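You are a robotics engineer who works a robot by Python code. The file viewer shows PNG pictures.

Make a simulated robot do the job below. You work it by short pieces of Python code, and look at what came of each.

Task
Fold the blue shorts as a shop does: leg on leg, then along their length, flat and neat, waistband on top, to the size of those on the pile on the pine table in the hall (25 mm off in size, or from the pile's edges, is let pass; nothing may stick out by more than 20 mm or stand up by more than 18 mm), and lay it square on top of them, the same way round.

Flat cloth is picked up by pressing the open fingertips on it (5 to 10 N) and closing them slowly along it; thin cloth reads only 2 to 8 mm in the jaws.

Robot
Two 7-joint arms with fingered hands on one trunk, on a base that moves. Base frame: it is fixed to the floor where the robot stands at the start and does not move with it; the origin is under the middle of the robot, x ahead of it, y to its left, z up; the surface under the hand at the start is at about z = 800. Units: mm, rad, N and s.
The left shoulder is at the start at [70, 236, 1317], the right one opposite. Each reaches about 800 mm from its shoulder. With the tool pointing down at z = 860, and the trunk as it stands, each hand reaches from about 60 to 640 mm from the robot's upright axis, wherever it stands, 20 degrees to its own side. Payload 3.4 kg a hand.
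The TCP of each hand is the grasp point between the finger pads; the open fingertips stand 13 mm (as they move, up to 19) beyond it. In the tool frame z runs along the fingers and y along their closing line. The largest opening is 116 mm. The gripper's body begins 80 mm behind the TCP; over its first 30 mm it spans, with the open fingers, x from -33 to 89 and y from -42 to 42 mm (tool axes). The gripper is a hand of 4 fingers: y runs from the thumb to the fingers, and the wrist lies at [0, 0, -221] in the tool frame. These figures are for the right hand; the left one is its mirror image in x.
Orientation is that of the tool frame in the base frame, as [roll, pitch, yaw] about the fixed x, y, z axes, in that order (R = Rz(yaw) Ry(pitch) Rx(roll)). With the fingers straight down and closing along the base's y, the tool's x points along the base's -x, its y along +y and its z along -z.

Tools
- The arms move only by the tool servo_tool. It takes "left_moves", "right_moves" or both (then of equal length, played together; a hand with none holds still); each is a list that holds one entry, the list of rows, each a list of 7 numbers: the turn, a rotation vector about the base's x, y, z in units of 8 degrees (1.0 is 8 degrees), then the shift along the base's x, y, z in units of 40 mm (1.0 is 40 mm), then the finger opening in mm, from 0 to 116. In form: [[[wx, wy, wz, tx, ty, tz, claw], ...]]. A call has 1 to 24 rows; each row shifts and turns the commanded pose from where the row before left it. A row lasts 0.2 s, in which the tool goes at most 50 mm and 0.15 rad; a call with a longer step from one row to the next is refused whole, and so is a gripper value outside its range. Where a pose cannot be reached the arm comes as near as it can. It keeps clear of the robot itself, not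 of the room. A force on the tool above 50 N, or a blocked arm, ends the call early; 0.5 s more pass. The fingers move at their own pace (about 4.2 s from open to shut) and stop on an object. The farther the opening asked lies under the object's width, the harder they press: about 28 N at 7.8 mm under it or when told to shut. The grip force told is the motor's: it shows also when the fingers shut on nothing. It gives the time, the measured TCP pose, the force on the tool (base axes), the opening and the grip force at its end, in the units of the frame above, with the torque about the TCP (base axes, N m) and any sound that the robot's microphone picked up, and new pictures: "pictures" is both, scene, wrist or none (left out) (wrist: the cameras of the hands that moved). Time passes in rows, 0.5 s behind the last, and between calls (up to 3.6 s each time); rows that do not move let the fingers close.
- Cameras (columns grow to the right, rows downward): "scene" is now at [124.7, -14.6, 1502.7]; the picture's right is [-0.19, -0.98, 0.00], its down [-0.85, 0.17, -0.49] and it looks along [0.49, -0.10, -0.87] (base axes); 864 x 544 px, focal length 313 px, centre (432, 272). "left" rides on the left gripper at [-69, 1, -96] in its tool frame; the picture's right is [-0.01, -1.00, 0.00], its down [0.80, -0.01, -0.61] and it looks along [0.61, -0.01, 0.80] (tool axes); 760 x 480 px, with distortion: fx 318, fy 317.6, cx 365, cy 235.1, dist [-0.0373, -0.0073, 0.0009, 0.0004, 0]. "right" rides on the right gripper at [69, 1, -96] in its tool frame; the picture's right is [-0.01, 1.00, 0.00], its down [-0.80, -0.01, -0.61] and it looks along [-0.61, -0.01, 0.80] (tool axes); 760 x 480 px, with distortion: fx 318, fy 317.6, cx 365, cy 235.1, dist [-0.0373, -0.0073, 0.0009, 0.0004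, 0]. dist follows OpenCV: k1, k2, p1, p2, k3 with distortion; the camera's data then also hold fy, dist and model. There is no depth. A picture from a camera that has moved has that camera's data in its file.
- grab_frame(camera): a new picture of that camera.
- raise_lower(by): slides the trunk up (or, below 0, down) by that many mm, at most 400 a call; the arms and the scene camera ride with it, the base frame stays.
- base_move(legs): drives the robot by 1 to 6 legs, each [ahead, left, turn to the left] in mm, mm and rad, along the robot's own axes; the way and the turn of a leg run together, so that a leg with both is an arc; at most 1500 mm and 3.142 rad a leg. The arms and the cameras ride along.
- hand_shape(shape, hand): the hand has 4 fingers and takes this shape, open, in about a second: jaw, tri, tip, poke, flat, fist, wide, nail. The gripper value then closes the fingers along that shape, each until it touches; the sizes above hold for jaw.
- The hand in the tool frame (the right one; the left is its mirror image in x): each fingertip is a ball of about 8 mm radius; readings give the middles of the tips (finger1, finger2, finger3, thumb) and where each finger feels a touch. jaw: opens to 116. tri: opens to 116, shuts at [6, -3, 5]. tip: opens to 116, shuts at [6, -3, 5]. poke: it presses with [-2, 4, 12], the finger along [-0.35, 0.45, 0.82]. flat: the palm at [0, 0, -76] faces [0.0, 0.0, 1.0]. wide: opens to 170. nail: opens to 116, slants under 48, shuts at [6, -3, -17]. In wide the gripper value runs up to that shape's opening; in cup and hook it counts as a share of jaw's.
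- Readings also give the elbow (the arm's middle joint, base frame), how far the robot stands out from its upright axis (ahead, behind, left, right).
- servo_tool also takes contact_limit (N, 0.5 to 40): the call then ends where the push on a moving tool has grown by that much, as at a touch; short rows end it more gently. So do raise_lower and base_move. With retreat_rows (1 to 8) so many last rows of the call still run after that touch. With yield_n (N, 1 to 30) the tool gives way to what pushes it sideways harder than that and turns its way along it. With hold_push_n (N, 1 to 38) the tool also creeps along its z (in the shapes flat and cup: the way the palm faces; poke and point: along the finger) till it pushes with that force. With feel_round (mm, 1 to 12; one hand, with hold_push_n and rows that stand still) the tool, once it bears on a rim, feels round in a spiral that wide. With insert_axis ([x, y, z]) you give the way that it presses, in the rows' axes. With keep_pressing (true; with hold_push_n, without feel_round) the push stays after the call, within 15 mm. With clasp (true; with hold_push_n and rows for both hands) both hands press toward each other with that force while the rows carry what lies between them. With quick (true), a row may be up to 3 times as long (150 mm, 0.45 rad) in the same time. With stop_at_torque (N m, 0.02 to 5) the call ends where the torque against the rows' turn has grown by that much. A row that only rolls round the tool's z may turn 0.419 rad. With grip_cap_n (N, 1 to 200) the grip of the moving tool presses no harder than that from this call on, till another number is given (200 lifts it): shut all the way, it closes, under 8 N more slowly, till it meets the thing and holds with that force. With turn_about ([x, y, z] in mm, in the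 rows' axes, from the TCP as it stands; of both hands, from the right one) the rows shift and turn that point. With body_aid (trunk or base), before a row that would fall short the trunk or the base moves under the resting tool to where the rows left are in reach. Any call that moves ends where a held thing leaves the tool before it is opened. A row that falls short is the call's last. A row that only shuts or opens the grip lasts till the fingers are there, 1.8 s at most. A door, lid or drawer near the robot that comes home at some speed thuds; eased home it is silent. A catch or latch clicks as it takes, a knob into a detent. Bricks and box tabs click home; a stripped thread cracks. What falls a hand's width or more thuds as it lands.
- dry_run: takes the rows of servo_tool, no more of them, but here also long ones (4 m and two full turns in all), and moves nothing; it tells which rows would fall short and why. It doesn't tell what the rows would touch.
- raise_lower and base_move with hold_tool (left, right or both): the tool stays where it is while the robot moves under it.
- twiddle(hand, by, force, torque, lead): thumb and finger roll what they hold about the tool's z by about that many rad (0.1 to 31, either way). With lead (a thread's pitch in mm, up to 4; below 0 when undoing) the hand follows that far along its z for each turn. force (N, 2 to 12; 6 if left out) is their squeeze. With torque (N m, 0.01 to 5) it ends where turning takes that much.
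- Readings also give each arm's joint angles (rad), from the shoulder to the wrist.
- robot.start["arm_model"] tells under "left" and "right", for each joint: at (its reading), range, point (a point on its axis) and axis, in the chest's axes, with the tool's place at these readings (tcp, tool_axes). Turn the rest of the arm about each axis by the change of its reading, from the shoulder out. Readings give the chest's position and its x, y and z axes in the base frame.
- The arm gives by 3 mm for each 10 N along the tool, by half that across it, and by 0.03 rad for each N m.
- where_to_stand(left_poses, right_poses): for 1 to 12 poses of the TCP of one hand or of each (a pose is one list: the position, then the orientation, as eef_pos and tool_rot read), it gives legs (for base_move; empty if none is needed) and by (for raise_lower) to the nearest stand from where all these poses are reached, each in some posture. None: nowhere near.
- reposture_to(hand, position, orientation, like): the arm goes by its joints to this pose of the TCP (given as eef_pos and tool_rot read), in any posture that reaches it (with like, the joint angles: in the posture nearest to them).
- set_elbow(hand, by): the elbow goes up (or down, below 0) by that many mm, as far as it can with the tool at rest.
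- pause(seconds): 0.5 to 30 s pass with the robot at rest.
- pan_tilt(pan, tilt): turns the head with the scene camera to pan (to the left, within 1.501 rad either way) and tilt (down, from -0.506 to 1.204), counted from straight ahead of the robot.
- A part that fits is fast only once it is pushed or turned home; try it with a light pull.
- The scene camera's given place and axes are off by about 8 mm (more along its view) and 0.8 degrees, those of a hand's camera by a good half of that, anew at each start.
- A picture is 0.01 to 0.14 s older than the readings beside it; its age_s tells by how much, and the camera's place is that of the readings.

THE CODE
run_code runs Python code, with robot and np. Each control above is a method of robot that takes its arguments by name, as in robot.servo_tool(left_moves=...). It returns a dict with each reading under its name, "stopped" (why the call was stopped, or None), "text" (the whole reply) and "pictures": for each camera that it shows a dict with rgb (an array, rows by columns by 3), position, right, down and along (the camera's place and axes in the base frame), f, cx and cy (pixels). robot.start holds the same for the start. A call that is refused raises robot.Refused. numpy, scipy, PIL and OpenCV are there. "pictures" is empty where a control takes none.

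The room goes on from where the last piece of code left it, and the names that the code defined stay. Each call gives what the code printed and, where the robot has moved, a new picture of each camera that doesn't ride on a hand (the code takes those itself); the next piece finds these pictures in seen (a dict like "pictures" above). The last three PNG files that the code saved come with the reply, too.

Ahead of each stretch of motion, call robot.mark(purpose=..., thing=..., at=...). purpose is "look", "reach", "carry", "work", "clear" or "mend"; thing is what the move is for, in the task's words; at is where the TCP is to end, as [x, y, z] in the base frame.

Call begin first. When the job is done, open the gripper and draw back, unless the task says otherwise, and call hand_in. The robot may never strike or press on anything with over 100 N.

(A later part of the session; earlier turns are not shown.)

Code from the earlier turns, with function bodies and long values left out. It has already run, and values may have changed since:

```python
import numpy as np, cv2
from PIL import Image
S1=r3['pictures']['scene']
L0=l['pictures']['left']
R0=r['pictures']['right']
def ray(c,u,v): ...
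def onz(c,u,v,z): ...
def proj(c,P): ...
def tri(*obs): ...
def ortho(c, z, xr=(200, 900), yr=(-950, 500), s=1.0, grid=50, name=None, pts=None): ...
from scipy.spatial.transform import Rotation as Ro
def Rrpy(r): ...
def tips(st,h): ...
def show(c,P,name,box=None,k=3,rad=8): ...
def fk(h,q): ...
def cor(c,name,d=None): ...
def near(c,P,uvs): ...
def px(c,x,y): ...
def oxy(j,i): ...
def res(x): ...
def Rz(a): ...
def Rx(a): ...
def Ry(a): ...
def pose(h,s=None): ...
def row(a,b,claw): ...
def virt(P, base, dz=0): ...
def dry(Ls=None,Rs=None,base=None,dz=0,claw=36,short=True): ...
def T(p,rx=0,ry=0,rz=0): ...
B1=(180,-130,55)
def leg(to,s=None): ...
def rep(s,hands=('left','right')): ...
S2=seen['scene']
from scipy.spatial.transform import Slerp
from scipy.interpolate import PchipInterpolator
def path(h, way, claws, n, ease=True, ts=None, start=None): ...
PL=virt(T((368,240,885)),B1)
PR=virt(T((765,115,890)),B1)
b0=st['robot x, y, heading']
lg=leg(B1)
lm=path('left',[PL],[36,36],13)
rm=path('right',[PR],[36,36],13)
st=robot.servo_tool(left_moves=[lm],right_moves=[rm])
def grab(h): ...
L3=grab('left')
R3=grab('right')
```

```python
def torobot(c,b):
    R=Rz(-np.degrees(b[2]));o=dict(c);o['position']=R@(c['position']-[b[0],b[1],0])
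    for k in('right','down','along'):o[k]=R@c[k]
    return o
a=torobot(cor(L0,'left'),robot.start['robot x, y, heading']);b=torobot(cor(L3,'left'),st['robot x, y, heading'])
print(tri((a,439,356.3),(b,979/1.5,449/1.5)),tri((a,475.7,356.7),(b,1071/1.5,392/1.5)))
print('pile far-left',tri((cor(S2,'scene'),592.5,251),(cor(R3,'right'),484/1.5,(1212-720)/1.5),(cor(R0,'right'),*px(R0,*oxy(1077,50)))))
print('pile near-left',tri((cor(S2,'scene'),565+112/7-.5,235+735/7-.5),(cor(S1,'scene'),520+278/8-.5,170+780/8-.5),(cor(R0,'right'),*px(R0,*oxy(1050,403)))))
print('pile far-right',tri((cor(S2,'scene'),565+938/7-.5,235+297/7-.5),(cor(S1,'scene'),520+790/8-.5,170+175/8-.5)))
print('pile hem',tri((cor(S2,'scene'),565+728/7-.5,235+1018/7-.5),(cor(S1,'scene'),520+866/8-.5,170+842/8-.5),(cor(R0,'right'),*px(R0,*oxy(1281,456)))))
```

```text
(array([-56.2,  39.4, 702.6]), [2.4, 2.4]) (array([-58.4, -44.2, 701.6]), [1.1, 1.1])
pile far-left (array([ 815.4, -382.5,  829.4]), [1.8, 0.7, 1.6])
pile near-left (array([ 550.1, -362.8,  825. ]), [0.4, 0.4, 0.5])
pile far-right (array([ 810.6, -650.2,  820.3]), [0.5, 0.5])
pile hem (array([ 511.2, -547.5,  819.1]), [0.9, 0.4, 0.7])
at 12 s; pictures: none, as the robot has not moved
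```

```python
robot.mark(purpose="reach",thing="the left hem corner and waistband corner of the blue shorts",at=[368,240,885])
st=robot.base_move(legs=[leg(B1)]);rep(st)
st=robot.pan_tilt(pan=-0.6,tilt=1.15)
S4=st['pictures']['scene'];L4=grab('left');R4=grab('right')
a=ortho(cor(L4,'left'),804,xr=(270,470),yr=(120,370),s=3.2,grid=20);b=ortho(cor(R4,'right'),804,xr=(680,880),yr=(0,250),s=3.2,grid=20)
Image.fromarray(np.hstack([a,b])).save('a.png')
Image.fromarray(np.hstack([L4['rgb'],R4['rgb']])).save('b.png')
```

```text
t 14.8 stopped None base [180.4, -129.0, 0.953] chest z 1317.3 out [600.0, 260.0, 330.0, 480.0]
left [372.3, 238.9, 885.0] [ 0.1  0.1 -0.2] F [-0.5, -0.5, 0.2] w 34.8 g 0.0 elb [73.0, 178.0, 1071.0] q [0.375, 0.183, -0.778, 1.641, 0.393, -1.777, 1.41]
right [768.0, 111.4, 889.3] [ 0.2  0.2 -0.5] F [0.6, -0.5, 0.1] w 34.5 g 0.0 elb [660.0, -163.0, 1202.0] q [0.956, 0.782, -1.223, 1.145, -1.918, 1.299, 2.869]
at 16 s; pictures: scene, a.png, b.png
```

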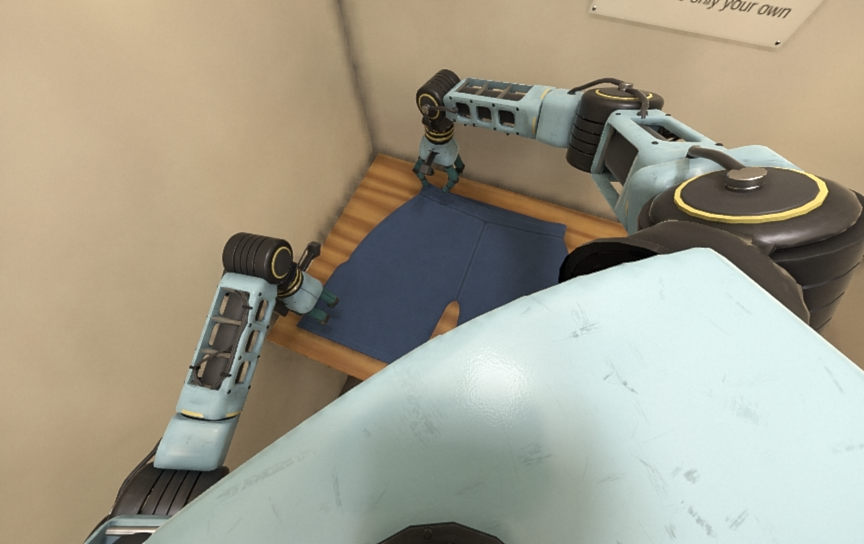

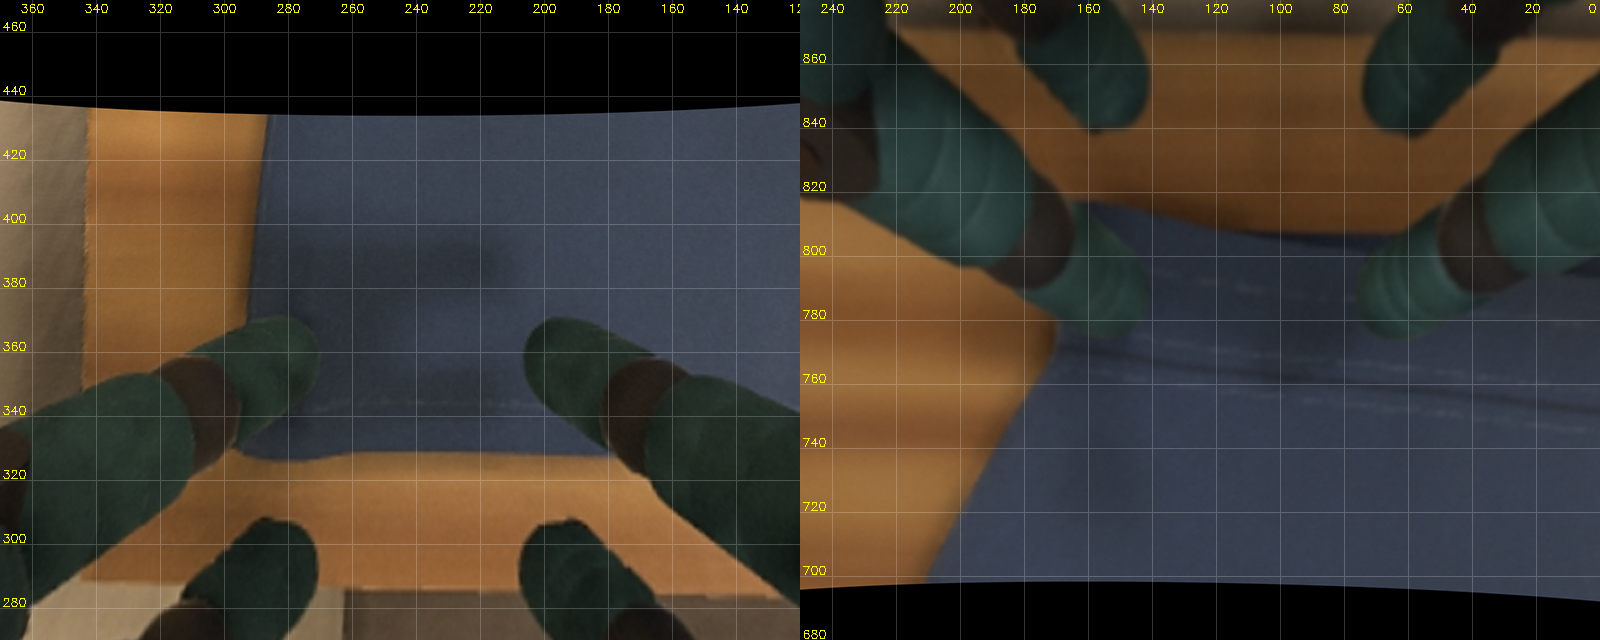

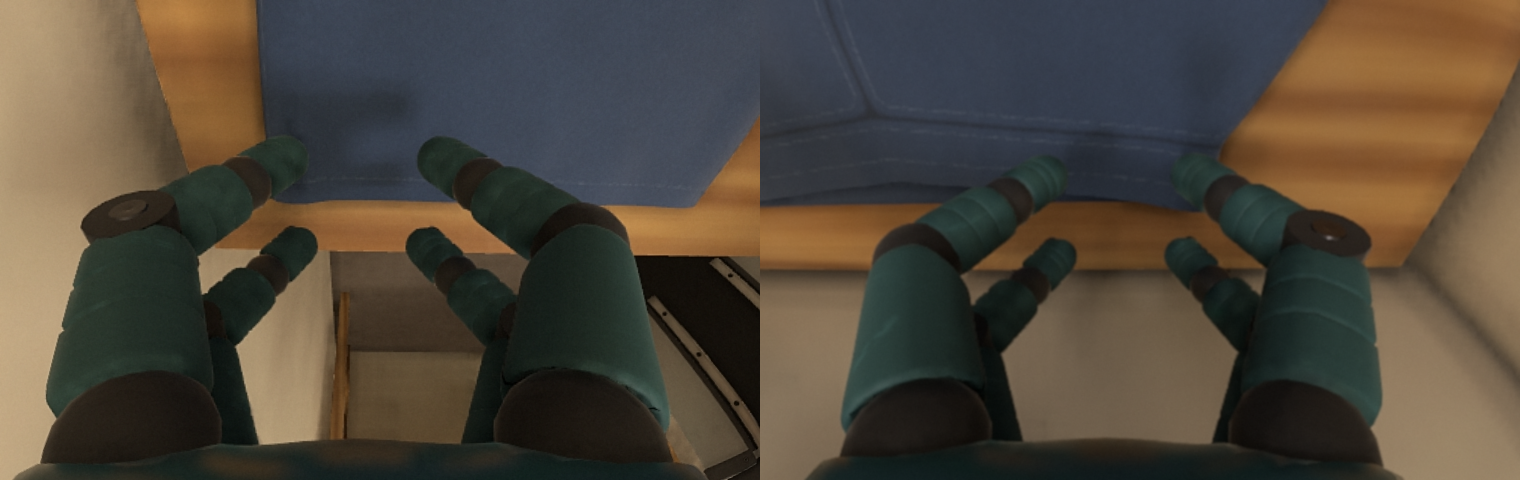

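```python
def go(L=None,R=None,n=10,cl=None,cr=None,ease=True,ts=None,check=True,**kw):
    global st
    mv={}
    if L is not None: mv['left_moves']=[path('left',L,cl,n,ease,ts)]
    if R is not None: mv['right_moves']=[path('right',R,cr,n,ease,ts)]
    if check:
        t=robot.dry_run(**mv)['text']
        if not t.startswith('every'): print('NOT RUN:',t);return False
    st=robot.servo_tool(**mv,**kw);rep(st);return True
robot.mark(purpose="reach",thing="the left hem corner and waistband corner of the blue shorts",at=[360,260,817])
if go([T((360,260,823))],[T((778,135,823))],n=6,cl=[35,35],cr=[35,35]):
    z=[[0,0,0,0,0,0,35]]*6
    st=robot.servo_tool(left_moves=[z],right_moves=[z],hold_push_n=7);print(st['text'])
    L5=grab('left');R5=grab('right');Image.fromarray(np.hstack([L5['rgb'],R5['rgb']])).save('b.png')
```

```text
t 18.6 stopped None base [180.5, -128.9, 0.953] chest z 1317.3 out [630.0, 260.0, 340.0, 410.0]
left [360.3, 259.4, 823.2] [ 0.2  0.1 -0.2] F [-0.5, -0.8, 0.3] w 34.2 g 0.0 elb [65.0, 176.0, 1069.0] q [0.351, 0.199, -0.775, 1.459, 0.379, -1.581, 1.332]
right [778.4, 134.2, 823.6] [ 0.3 -0.1  0. ] F [-0.2, 0.3, -0.2] w 33.6 g 0.1 elb [624.0, -98.0, 1178.0] q [0.953, 0.497, -1.236, 0.644, -1.918, 1.148, 2.653]
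time: 20.5
left_eef_pos: [360.3, 259.4, 815.3]
left_tool_rot: [3.142, 0.0, 3.138]
left_contact_force: [-0.2, -0.1, 7.2]
left_mean force: [-0.41, -0.52, 3.7]
left_moment: [-0.06, 0.0, 0.03]
left_gripper_width: 35.1
left_grip_force: 0.0
left_shape: jaw
left_fingertips: [[-18.5, 25.8, 5.2], [19.5, 26.3, 5.2], [19.2, -24.8, 5.3], [-19.8, -24.4, 4.3]]
left_joint angles: [0.354, 0.188, -0.775, 1.419, 0.375, -1.553, 1.321]
left_elbow: [68.0, 175.0, 1069.0]
right_eef_pos: [778.1, 134.4, 815.9]
right_tool_rot: [3.138, 0.002, 3.14]
right_contact_force: [-0.6, 0.2, 8.2]
right_mean force: [0.01, 0.61, 3.86]
right_moment: [-0.19, -0.02, 0.01]
right_gripper_width: 34.5
right_grip_force: 0.0
right_shape: jaw
right_fingertips: [[18.7, 24.8, 4.5], [-18.8, 26.0, 5.4], [-18.8, -25.6, 4.4], [19.7, -25.3, 5.2]]
right_joint angles: [0.956, 0.442, -1.232, 0.539, -1.909, 1.126, 2.604]
right_elbow: [615.0, -85.0, 1176.1]
left joints allow a turn about the tool's z of: [4.712, -1.92]
right joints allow a turn about the tool's z of: [0.349, -5.585]
trunk travel left (down, up): [-824.0, 116.0]
robot x, y, heading: [180.5, -128.9, 0.953]
stands out: [630.0, 260.0, 340.0, 400.0]
chest position: [182.0, -128.9, 1317.4]
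chest axes: [[0.5776, 0.8163, -0.001], [-0.8163, 0.5776, 0.0002], [0.0007, 0.0007, 1.0]]
head pan, tilt: [-0.6, 1.148]
at 20 s; pictures: scene, b.png
```

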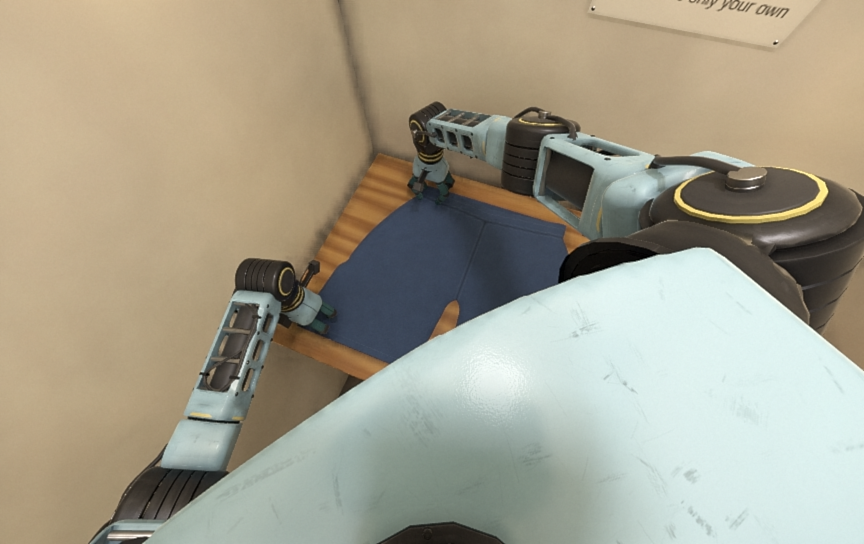

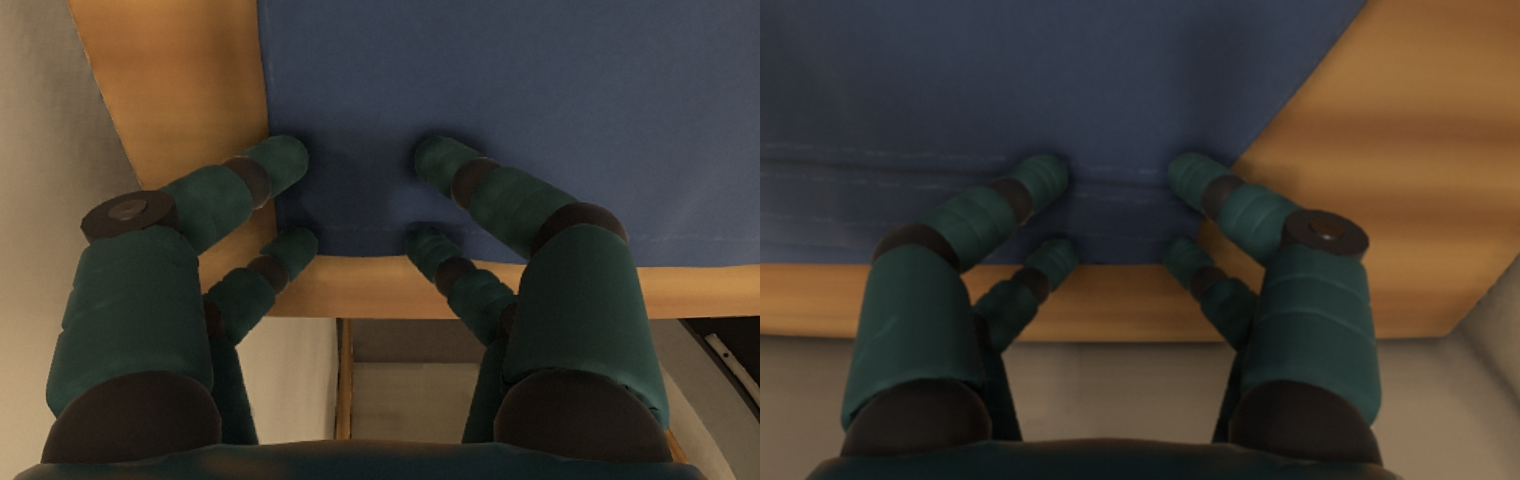

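```python
robot.mark(purpose="work",thing="pinch the left corners of the blue shorts",at=[360,248,816])
rows=[[0,0,0,0,-1.4/40,0,c] for c in(31,27,23,19,15,11,7,3)]+[[0,0,0,0,0,0,0]]*3
st=robot.servo_tool(left_moves=[rows],right_moves=[rows],hold_push_n=7);print(st['text'])
def wr(name='b.png'):
    global Lw,Rw
    Lw=grab('left');Rw=grab('right')
    im=np.hstack([Lw['rgb'],Rw['rgb']]);im=np.clip((im/255.)**0.7*255,0,255).astype(np.uint8)
    Image.fromarray(im).resize((1824,576),Image.BICUBIC).save(name)
wr()
```

```text
time: 23.0
left_eef_pos: [360.3, 248.8, 813.5]
left_tool_rot: [3.138, 0.002, 3.138]
left_contact_force: [1.0, 1.9, 6.3]
left_mean force: [0.37, 2.05, 7.15]
left_moment: [-0.06, -0.06, 0.0]
left_gripper_width: 14.1
left_grip_force: 27.6
left_shape: jaw
left_fingertips: [[-19.9, 6.2, 1.2], [18.9, 7.4, 2.3], [18.8, -7.4, 1.6], [-18.8, -9.8, 1.7]]
left_joint angles: [0.332, 0.187, -0.789, 1.445, 0.358, -1.555, 1.344]
left_elbow: [66.0, 169.0, 1066.0]
right_eef_pos: [777.6, 123.8, 813.7]
right_tool_rot: [-3.142, 0.003, -3.142]
right_contact_force: [-1.4, 2.3, 8.0]
right_mean force: [-1.11, 2.67, 7.29]
right_moment: [0.07, 0.05, 0.01]
right_gripper_width: 14.7
right_grip_force: 28.1
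right_shape: jaw
right_fingertips: [[19.3, 5.7, -0.4], [-19.2, 8.5, 2.0], [-19.5, -7.9, 1.9], [17.6, -10.3, 1.9]]
right_joint angles: [0.929, 0.506, -1.237, 0.642, -1.916, 1.127, 2.644]
right_elbow: [623.0, -102.0, 1174.0]
left joints allow a turn about the tool's z of: [4.887, -1.92]
right joints allow a turn about the tool's z of: [0.349, -5.585]
trunk travel left (down, up): [-824.0, 116.0]
robot x, y, heading: [180.5, -128.9, 0.953]
stands out: [610.0, 260.0, 340.0, 420.0]
chest position: [181.9, -127.9, 1317.4]
chest axes: [[0.5776, 0.8163, -0.0015], [-0.8163, 0.5776, -0.0003], [0.0006, 0.0014, 1.0]]
head pan, tilt: [-0.6, 1.148]
at 23 s; pictures: scene, b.png
```

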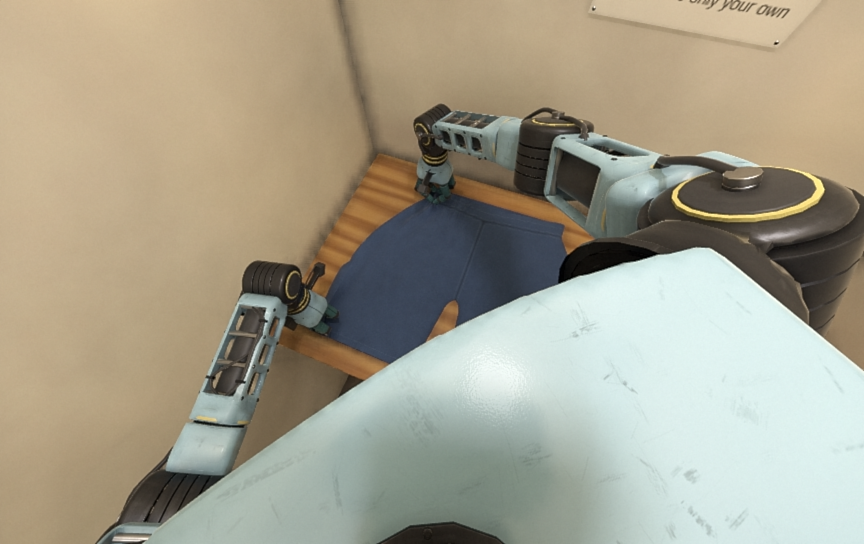

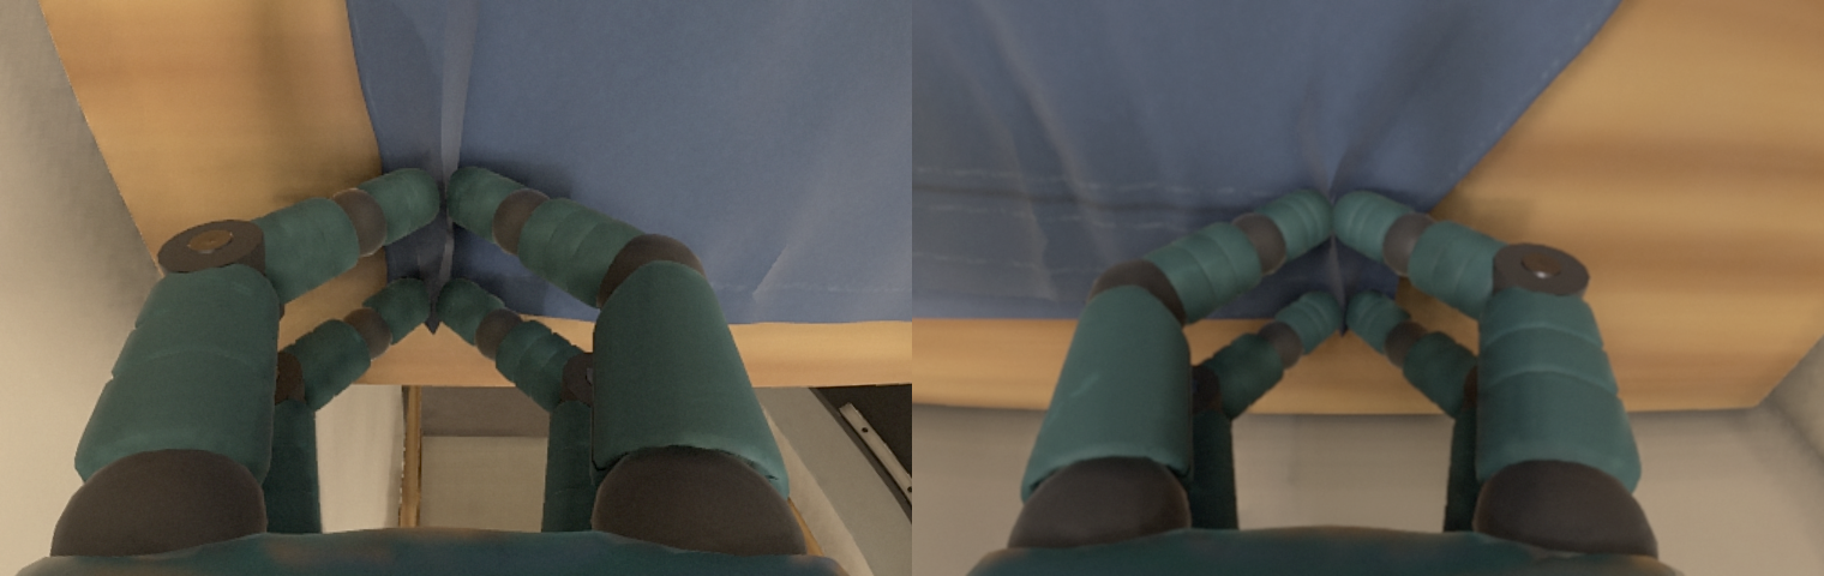

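```python
robot.mark(purpose="work",thing="fold the left leg of the blue shorts onto the right leg",at=[360,180,895])
go([T((360,236,840)),T((360,180,895))],[T((777,116,835)),T((777,88,866))],n=8,cl=[0,0,0],cr=[0,0,0]);wr()
```

```text
t 25.1 stopped None base [180.5, -128.9, 0.953] chest z 1317.3 out [580.0, 260.0, 320.0, 480.0]
left [360.3, 179.6, 892.1] [-0.2 -0.   0.3] F [-0.6, 0.2, -0.5] w 14.1 g 28.8 elb [60.0, 149.0, 1058.0] q [0.255, 0.166, -0.827, 1.805, 0.312, -1.845, 1.506]
right [777.7, 86.8, 863.2] [-0.1 -0.2 -0. ] F [-0.6, 0.7, 0.0] w 13.8 g 28.0 elb [658.0, -174.0, 1196.0] q [0.901, 0.808, -1.227, 1.119, -1.918, 1.234, 2.817]
at 25 s; pictures: scene, b.png
```

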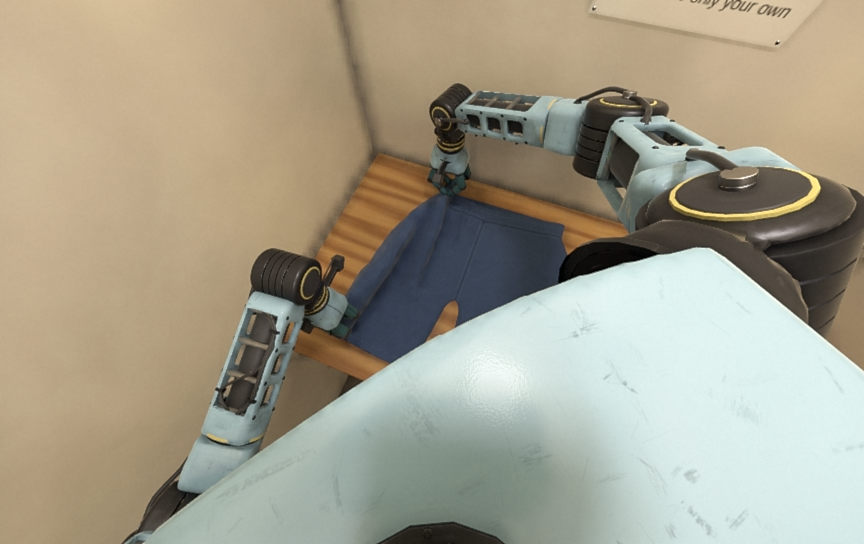

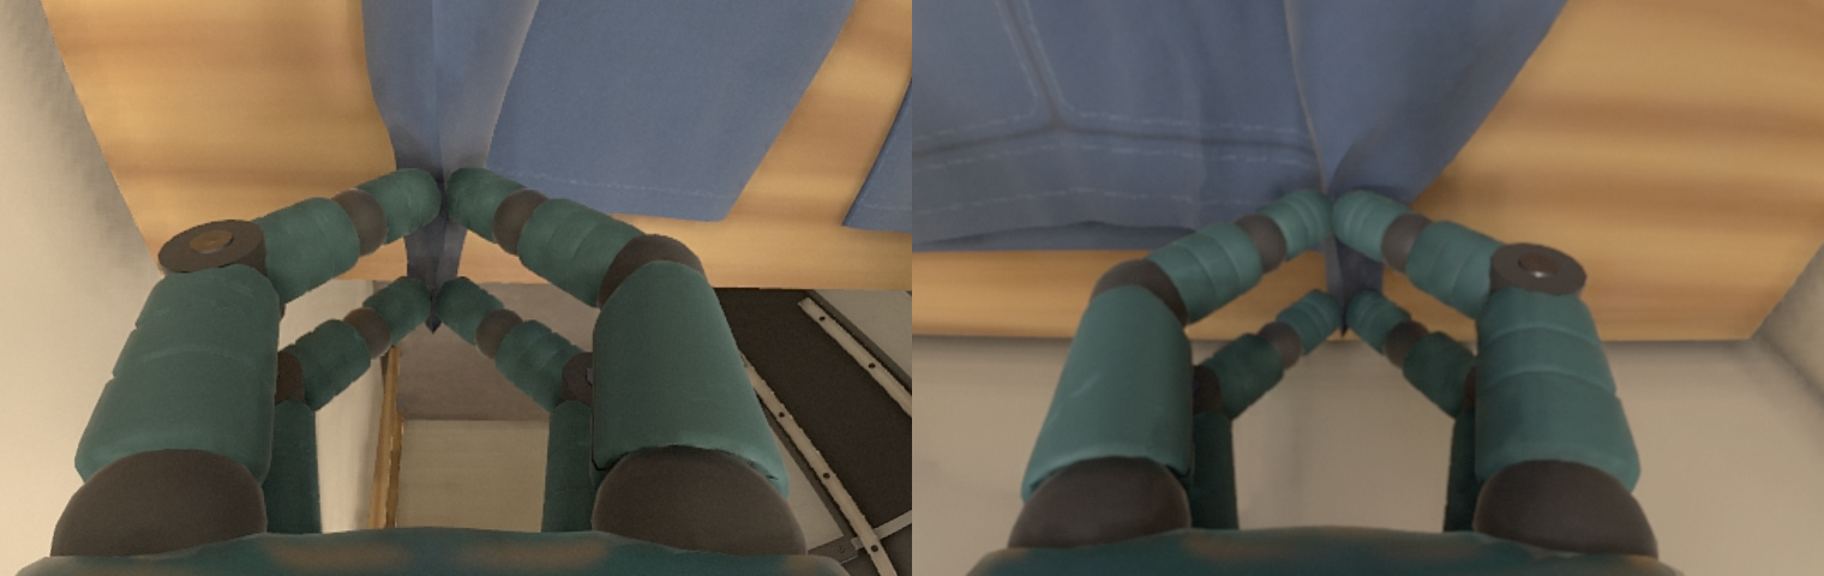

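```python
robot.mark(purpose="work",thing="fold the left leg of the blue shorts onto the right leg",at=[358,10,1005])
ok=go([T((360,95,965)),T((358,10,1005))],[T((776,35,905),0,-12),T((774,-30,930),0,-30)],n=11,cl=[0,0,0],cr=[0,0,0])
B2=(150,-310,26)
if ok:
    print(dry(Ls=[T((358,10,1005)),T((355,-200,900)),T((352,-305,822)),T((352,-370,820))],Rs=[T((774,-30,930),0,-30),T((774,-130,875),0,-22),T((773,-190,822),0,-12),T((773,-260,822),0,-12)],base=B2))
wr()
```

```text
t 28.6 stopped None base [180.5, -128.9, 0.953] chest z 1317.0 out [470.0, 260.0, 290.0, 530.0]
left [358.6, 10.1, 1005.0] [-0.1  0.2 -0.3] F [0.3, 0.1, -0.6] w 14.1 g 27.9 elb [151.0, 206.0, 1116.0] q [0.731, 0.038, -1.414, 2.072, 0.826, -2.009, 2.402]
right [774.0, -29.8, 929.1] [ -0.  -29.7  -0.2] F [-2.0, 0.8, -0.5] w 13.8 g 28.0 elb [593.0, -327.0, 1145.0] q [-0.12, 0.922, -0.211, 1.995, -2.812, 1.485, 3.014]
left hand would fall short: row 4 (row 4: the arm would meet the robot's body; short by 20.0 mm and 0.0 rad; no clear posture reaches the last pose from here; it does with the base -71.0 mm ahead and -71.0 to the left; it does with the tool turned by [-0.227, -0.122, 0.0] rad about the base axes; with body_aid the robot looks for a place from which the rows are in reach)
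right hand would fall short: row 1, 2 (row 1: the arm is stretched; short by 40.0 mm and 0.035 rad; another posture of the arm reaches the last pose; with body_aid the robot looks for a place from which the rows are in reach)
at 29 s; pictures: scene, b.png
```

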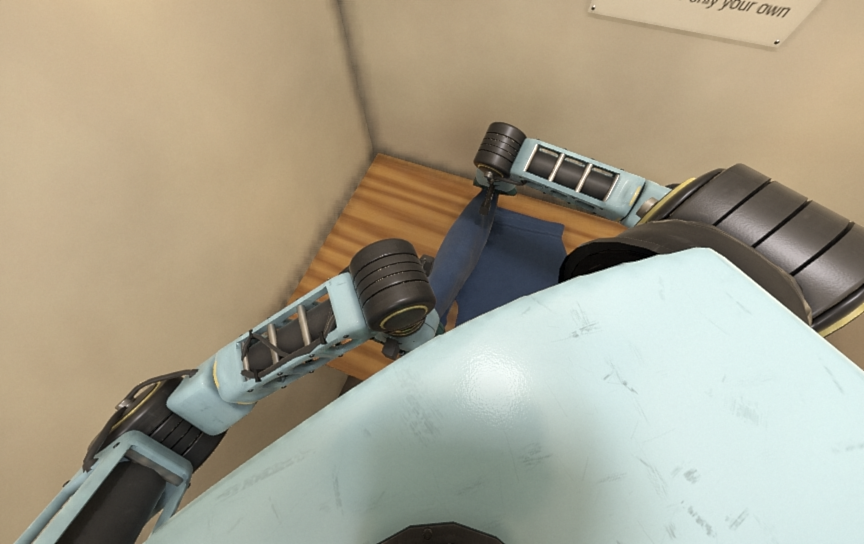

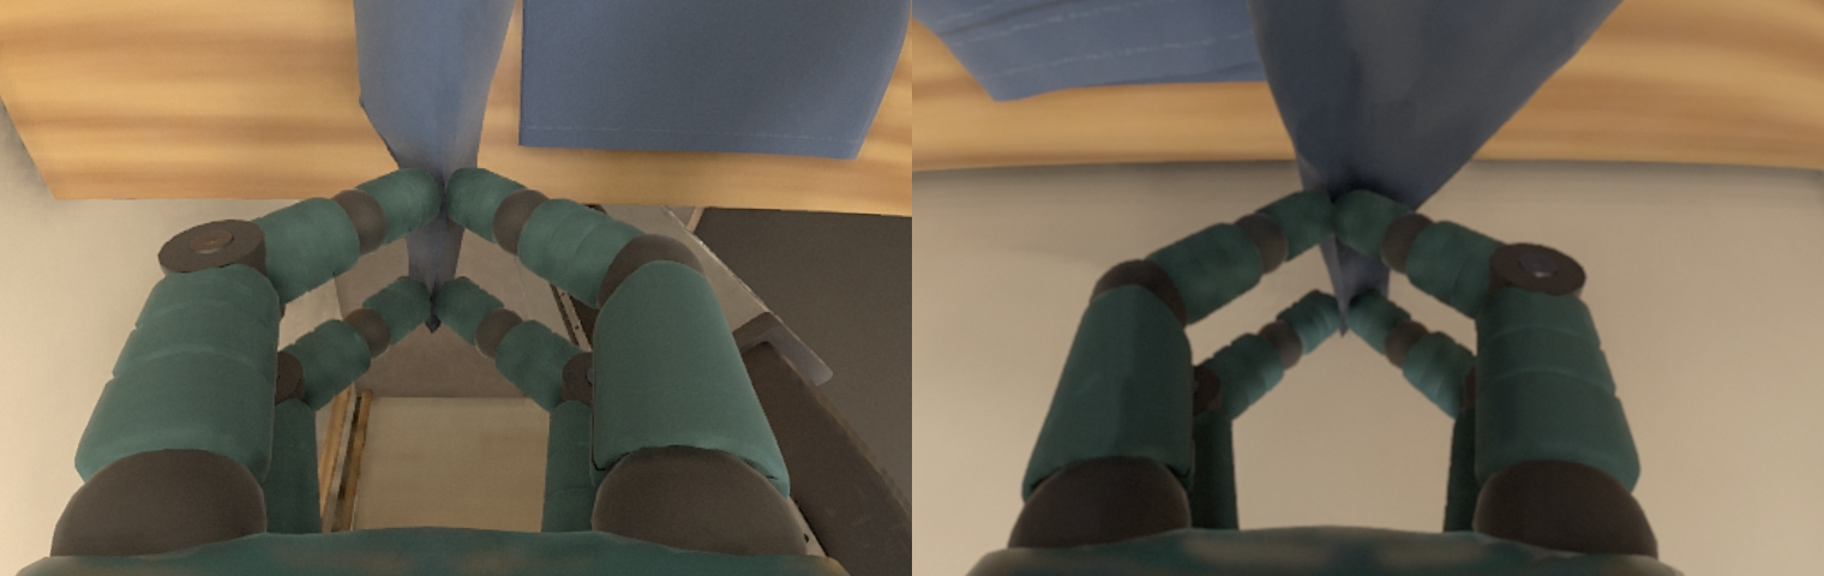

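```python
for B2 in[(180,-390,53),(175,-370,46),(170,-340,38),(160,-400,52)]:
    print(B2,dry(Ls=[T((358,-40,1005)),T((358,10,1005)),T((355,-200,900)),T((352,-305,822)),T((352,-360,820))],Rs=[T((774,-80,930),0,-30),T((774,-30,930),0,-30),T((774,-130,875),0,-18),T((773,-190,822),0,-5),T((773,-245,822),0,-5)],base=B2))
```

```text
(180, -390, 53) every row is in reach
(175, -370, 46) every row is in reach
(170, -340, 38) every row is in reach
(160, -400, 52) every row is in reach
at 29 s; pictures: scene
```

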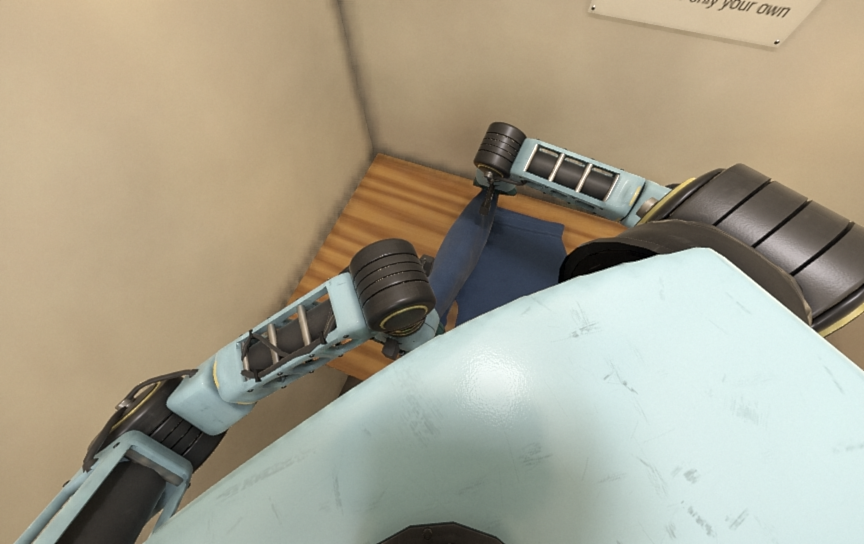

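```python
B2=(175,-352,42)
robot.mark(purpose="work",thing="fold the left leg of the blue shorts onto the right leg",at=[358,10,1005])
st=robot.base_move(legs=[leg(B2)],hold_tool='both');rep(st);wr()
```

```text
t 33.8 stopped None base [175.7, -352.7, 0.731] chest z 1317.0 out [700.0, 260.0, 480.0, 300.0]
left [358.9, 11.3, 1004.7] [ 0.   0.3 -0.4] F [0.1, -0.7, -0.5] w 14.1 g 27.5 elb [74.0, 102.0, 1168.0] q [0.74, 0.754, -0.99, 2.129, 1.047, -1.817, 1.967]
right [774.4, -28.6, 929.0] [  0.1 -29.8   0. ] F [-0.9, -0.3, 0.2] w 13.8 g 28.0 elb [554.0, -311.0, 1180.0] q [0.988, 0.035, -0.965, 0.707, -2.876, 1.312, 2.937]
at 34 s; pictures: scene, b.png
```

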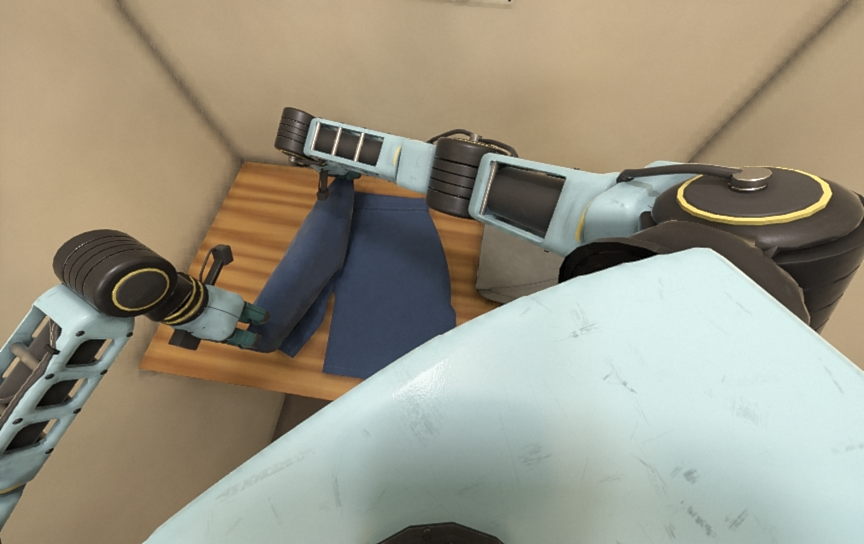

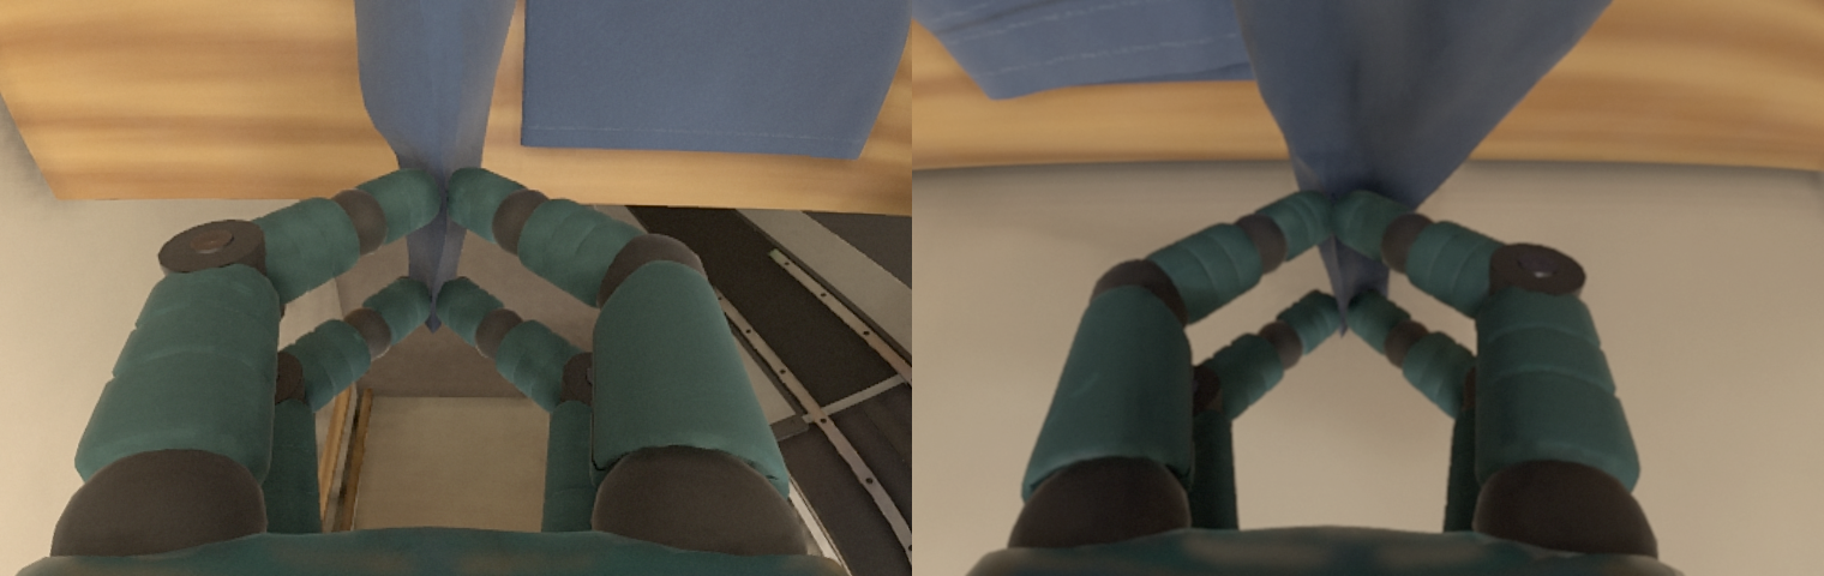

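```python
robot.mark(purpose="work",thing="fold the left leg of the blue shorts onto the right leg",at=[352,-280,848])
go([T((357,-80,990)),T((354,-195,915)),T((352,-278,848))],[T((774,-78,915),0,-24),T((774,-135,875),0,-13),T((773,-172,840),0,-5)],n=14,cl=[0]*4,cr=[0]*4);wr()
```

```text
t 37.3 stopped None base [175.7, -352.7, 0.731] chest z 1317.5 out [620.0, 260.0, 300.0, 400.0]
left [353.1, -279.1, 848.4] [0.1 0.  0.1] F [1.0, 0.6, 0.1] w 14.1 g 28.1 elb [167.0, -37.0, 1078.0] q [0.518, 0.12, -1.66, 1.806, 0.504, -1.63, 2.545]
right [773.1, -174.2, 840.1] [ 0.1 -5.1  0.2] F [-0.9, -0.1, 0.8] w 13.8 g 28.1 elb [589.0, -421.0, 1142.0] q [0.75, 0.419, -0.836, 0.949, -2.421, 1.326, 2.644]
at 37 s; pictures: scene, b.png
```

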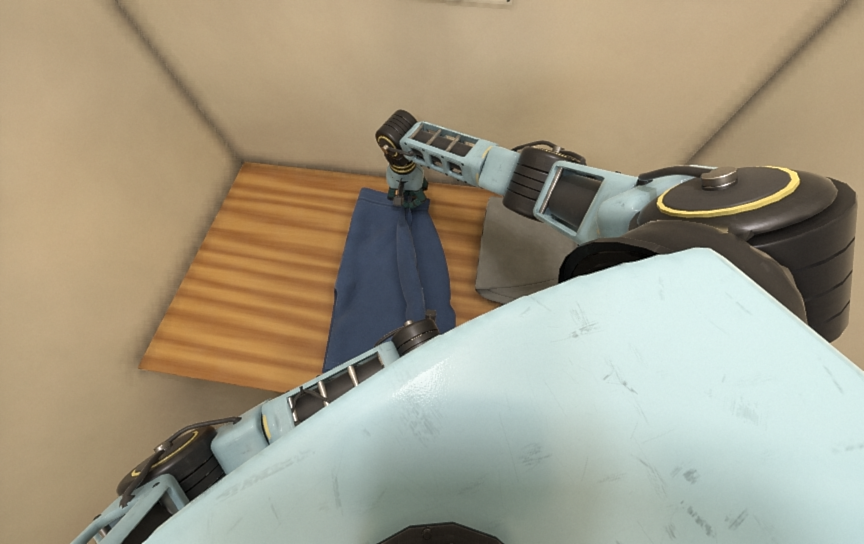

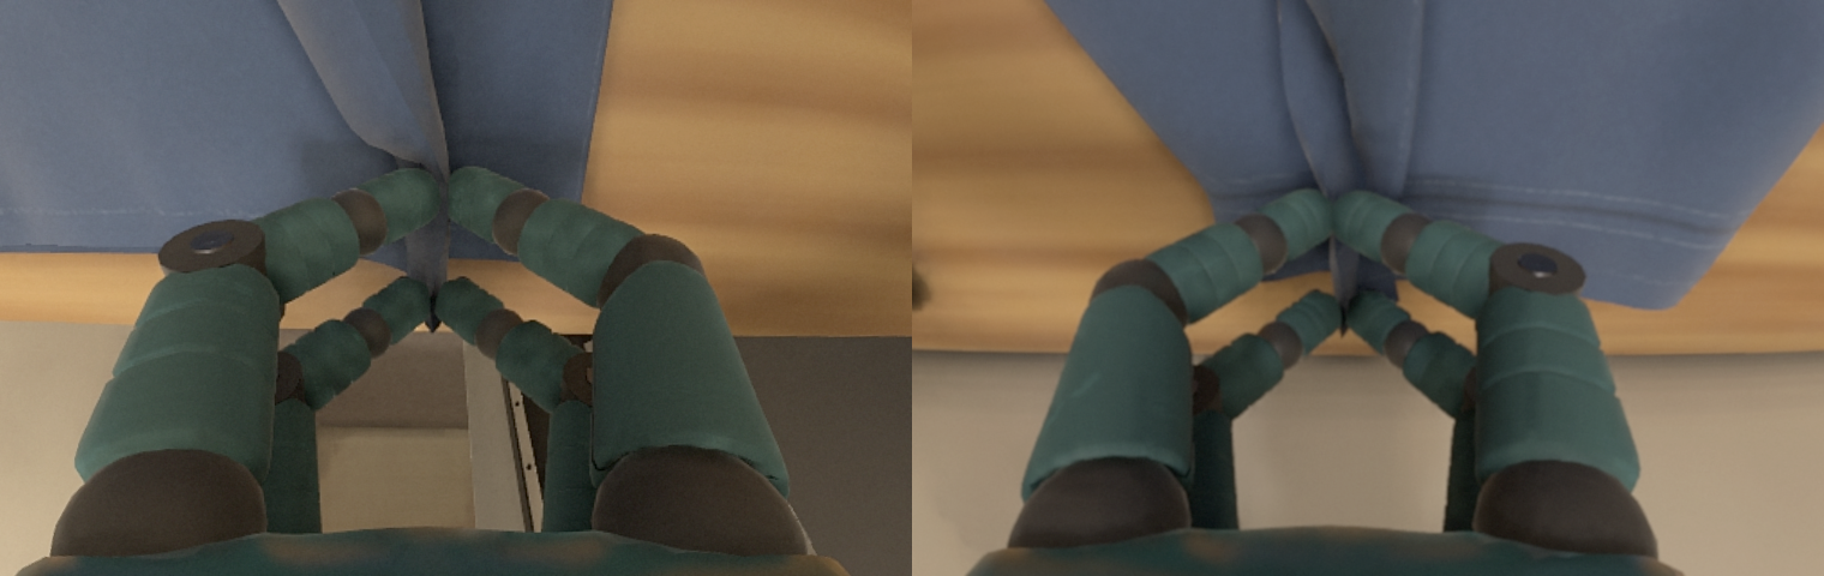

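```python
S=seen['scene']
a=ortho(cor(S,'scene'),808,xr=(270,880),yr=(-400,60),s=1.7,grid=50)
b=ortho(cor(Lw,'left'),806,xr=(270,450),yr=(-400,60),s=1.7,grid=50);c=ortho(cor(Rw,'right'),808,xr=(690,880),yr=(-400,60),s=1.7,grid=50)
m=np.zeros_like(a);m[:c.shape[0]]=c;m[-b.shape[0]:]=b
im=np.hstack([a,m]);Image.fromarray(np.clip((im/255.)**0.7*255,0,255).astype(np.uint8)).save('a.png')
```

```text
at 37 s; pictures: a.png
```

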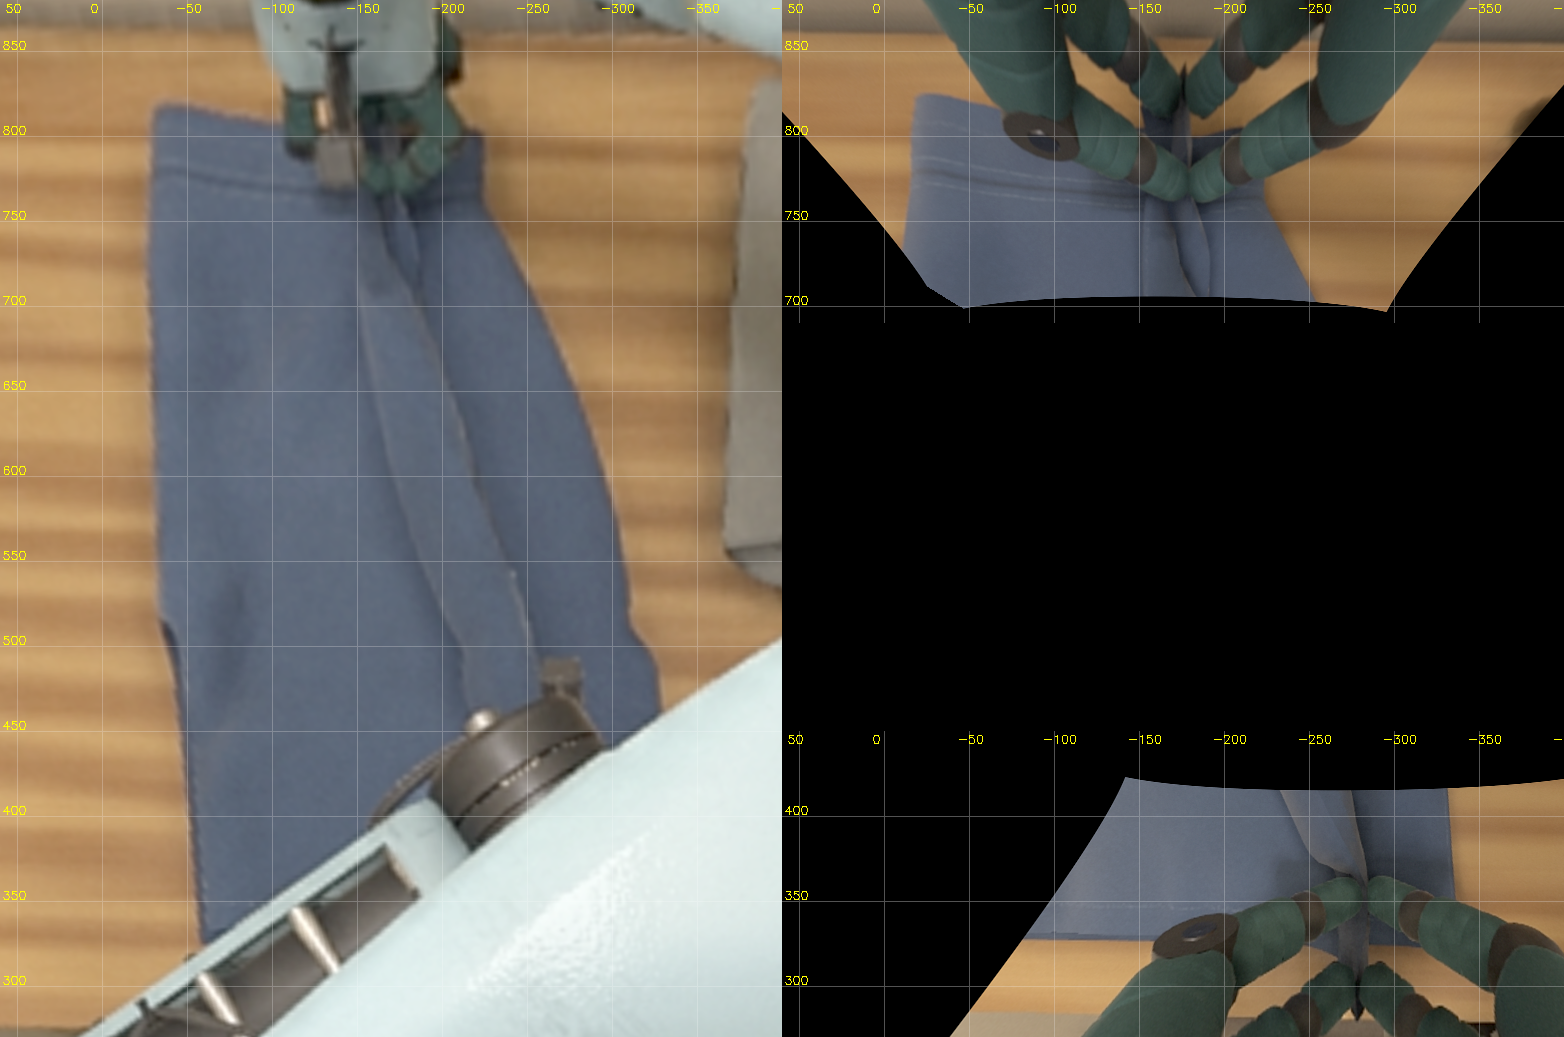

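```python
robot.mark(purpose="work",thing="fold the left leg of the blue shorts onto the right leg",at=[353,-302,820])
go([T((353,-302,820))],[T((772,-190,821))],n=5,cl=[0,0],cr=[0,0])
robot.mark(purpose="clear",thing="let go of the blue shorts' corners",at=[353,-317,821])
rows=[[0,0,0,0,-2.5/40,0.2/40,c] for c in(18,22,27,32,37,42)]
st=robot.servo_tool(left_moves=[rows],right_moves=[rows]);rep(st);wr()
```

```text
t 38.9 stopped None base [175.7, -352.7, 0.731] chest z 1317.6 out [610.0, 260.0, 290.0, 390.0]
left [353.0, -301.7, 821.1] [0.1 0.  0.1] F [0.8, 2.0, 3.0] w 14.1 g 27.9 elb [170.0, -59.0, 1071.0] q [0.468, 0.052, -1.695, 1.677, 0.456, -1.564, 2.546]
right [772.1, -189.2, 821.8] [ 0.  -0.2 -0.1] F [-0.5, 1.0, 2.4] w 13.8 g 28.0 elb [588.0, -415.0, 1143.0] q [0.761, 0.396, -0.81, 0.813, -2.347, 1.306, 2.538]
t 40.7 stopped None base [175.7, -352.7, 0.731] chest z 1317.5 out [610.0, 260.0, 290.0, 410.0]
left [352.5, -317.1, 821.1] [0.1 0.  0.1] F [-0.2, 0.4, 0.7] w 45.3 g 0.1 elb [173.0, -71.0, 1069.0] q [0.449, 0.01, -1.707, 1.646, 0.44, -1.571, 2.56]
right [772.1, -204.2, 823.0] [-0.1  0.3 -0.1] F [0.3, 0.0, 0.8] w 45.6 g 0.1 elb [590.0, -431.0, 1140.0] q [0.726, 0.447, -0.798, 0.887, -2.33, 1.325, 2.541]
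at 41 s; pictures: scene, b.png
```

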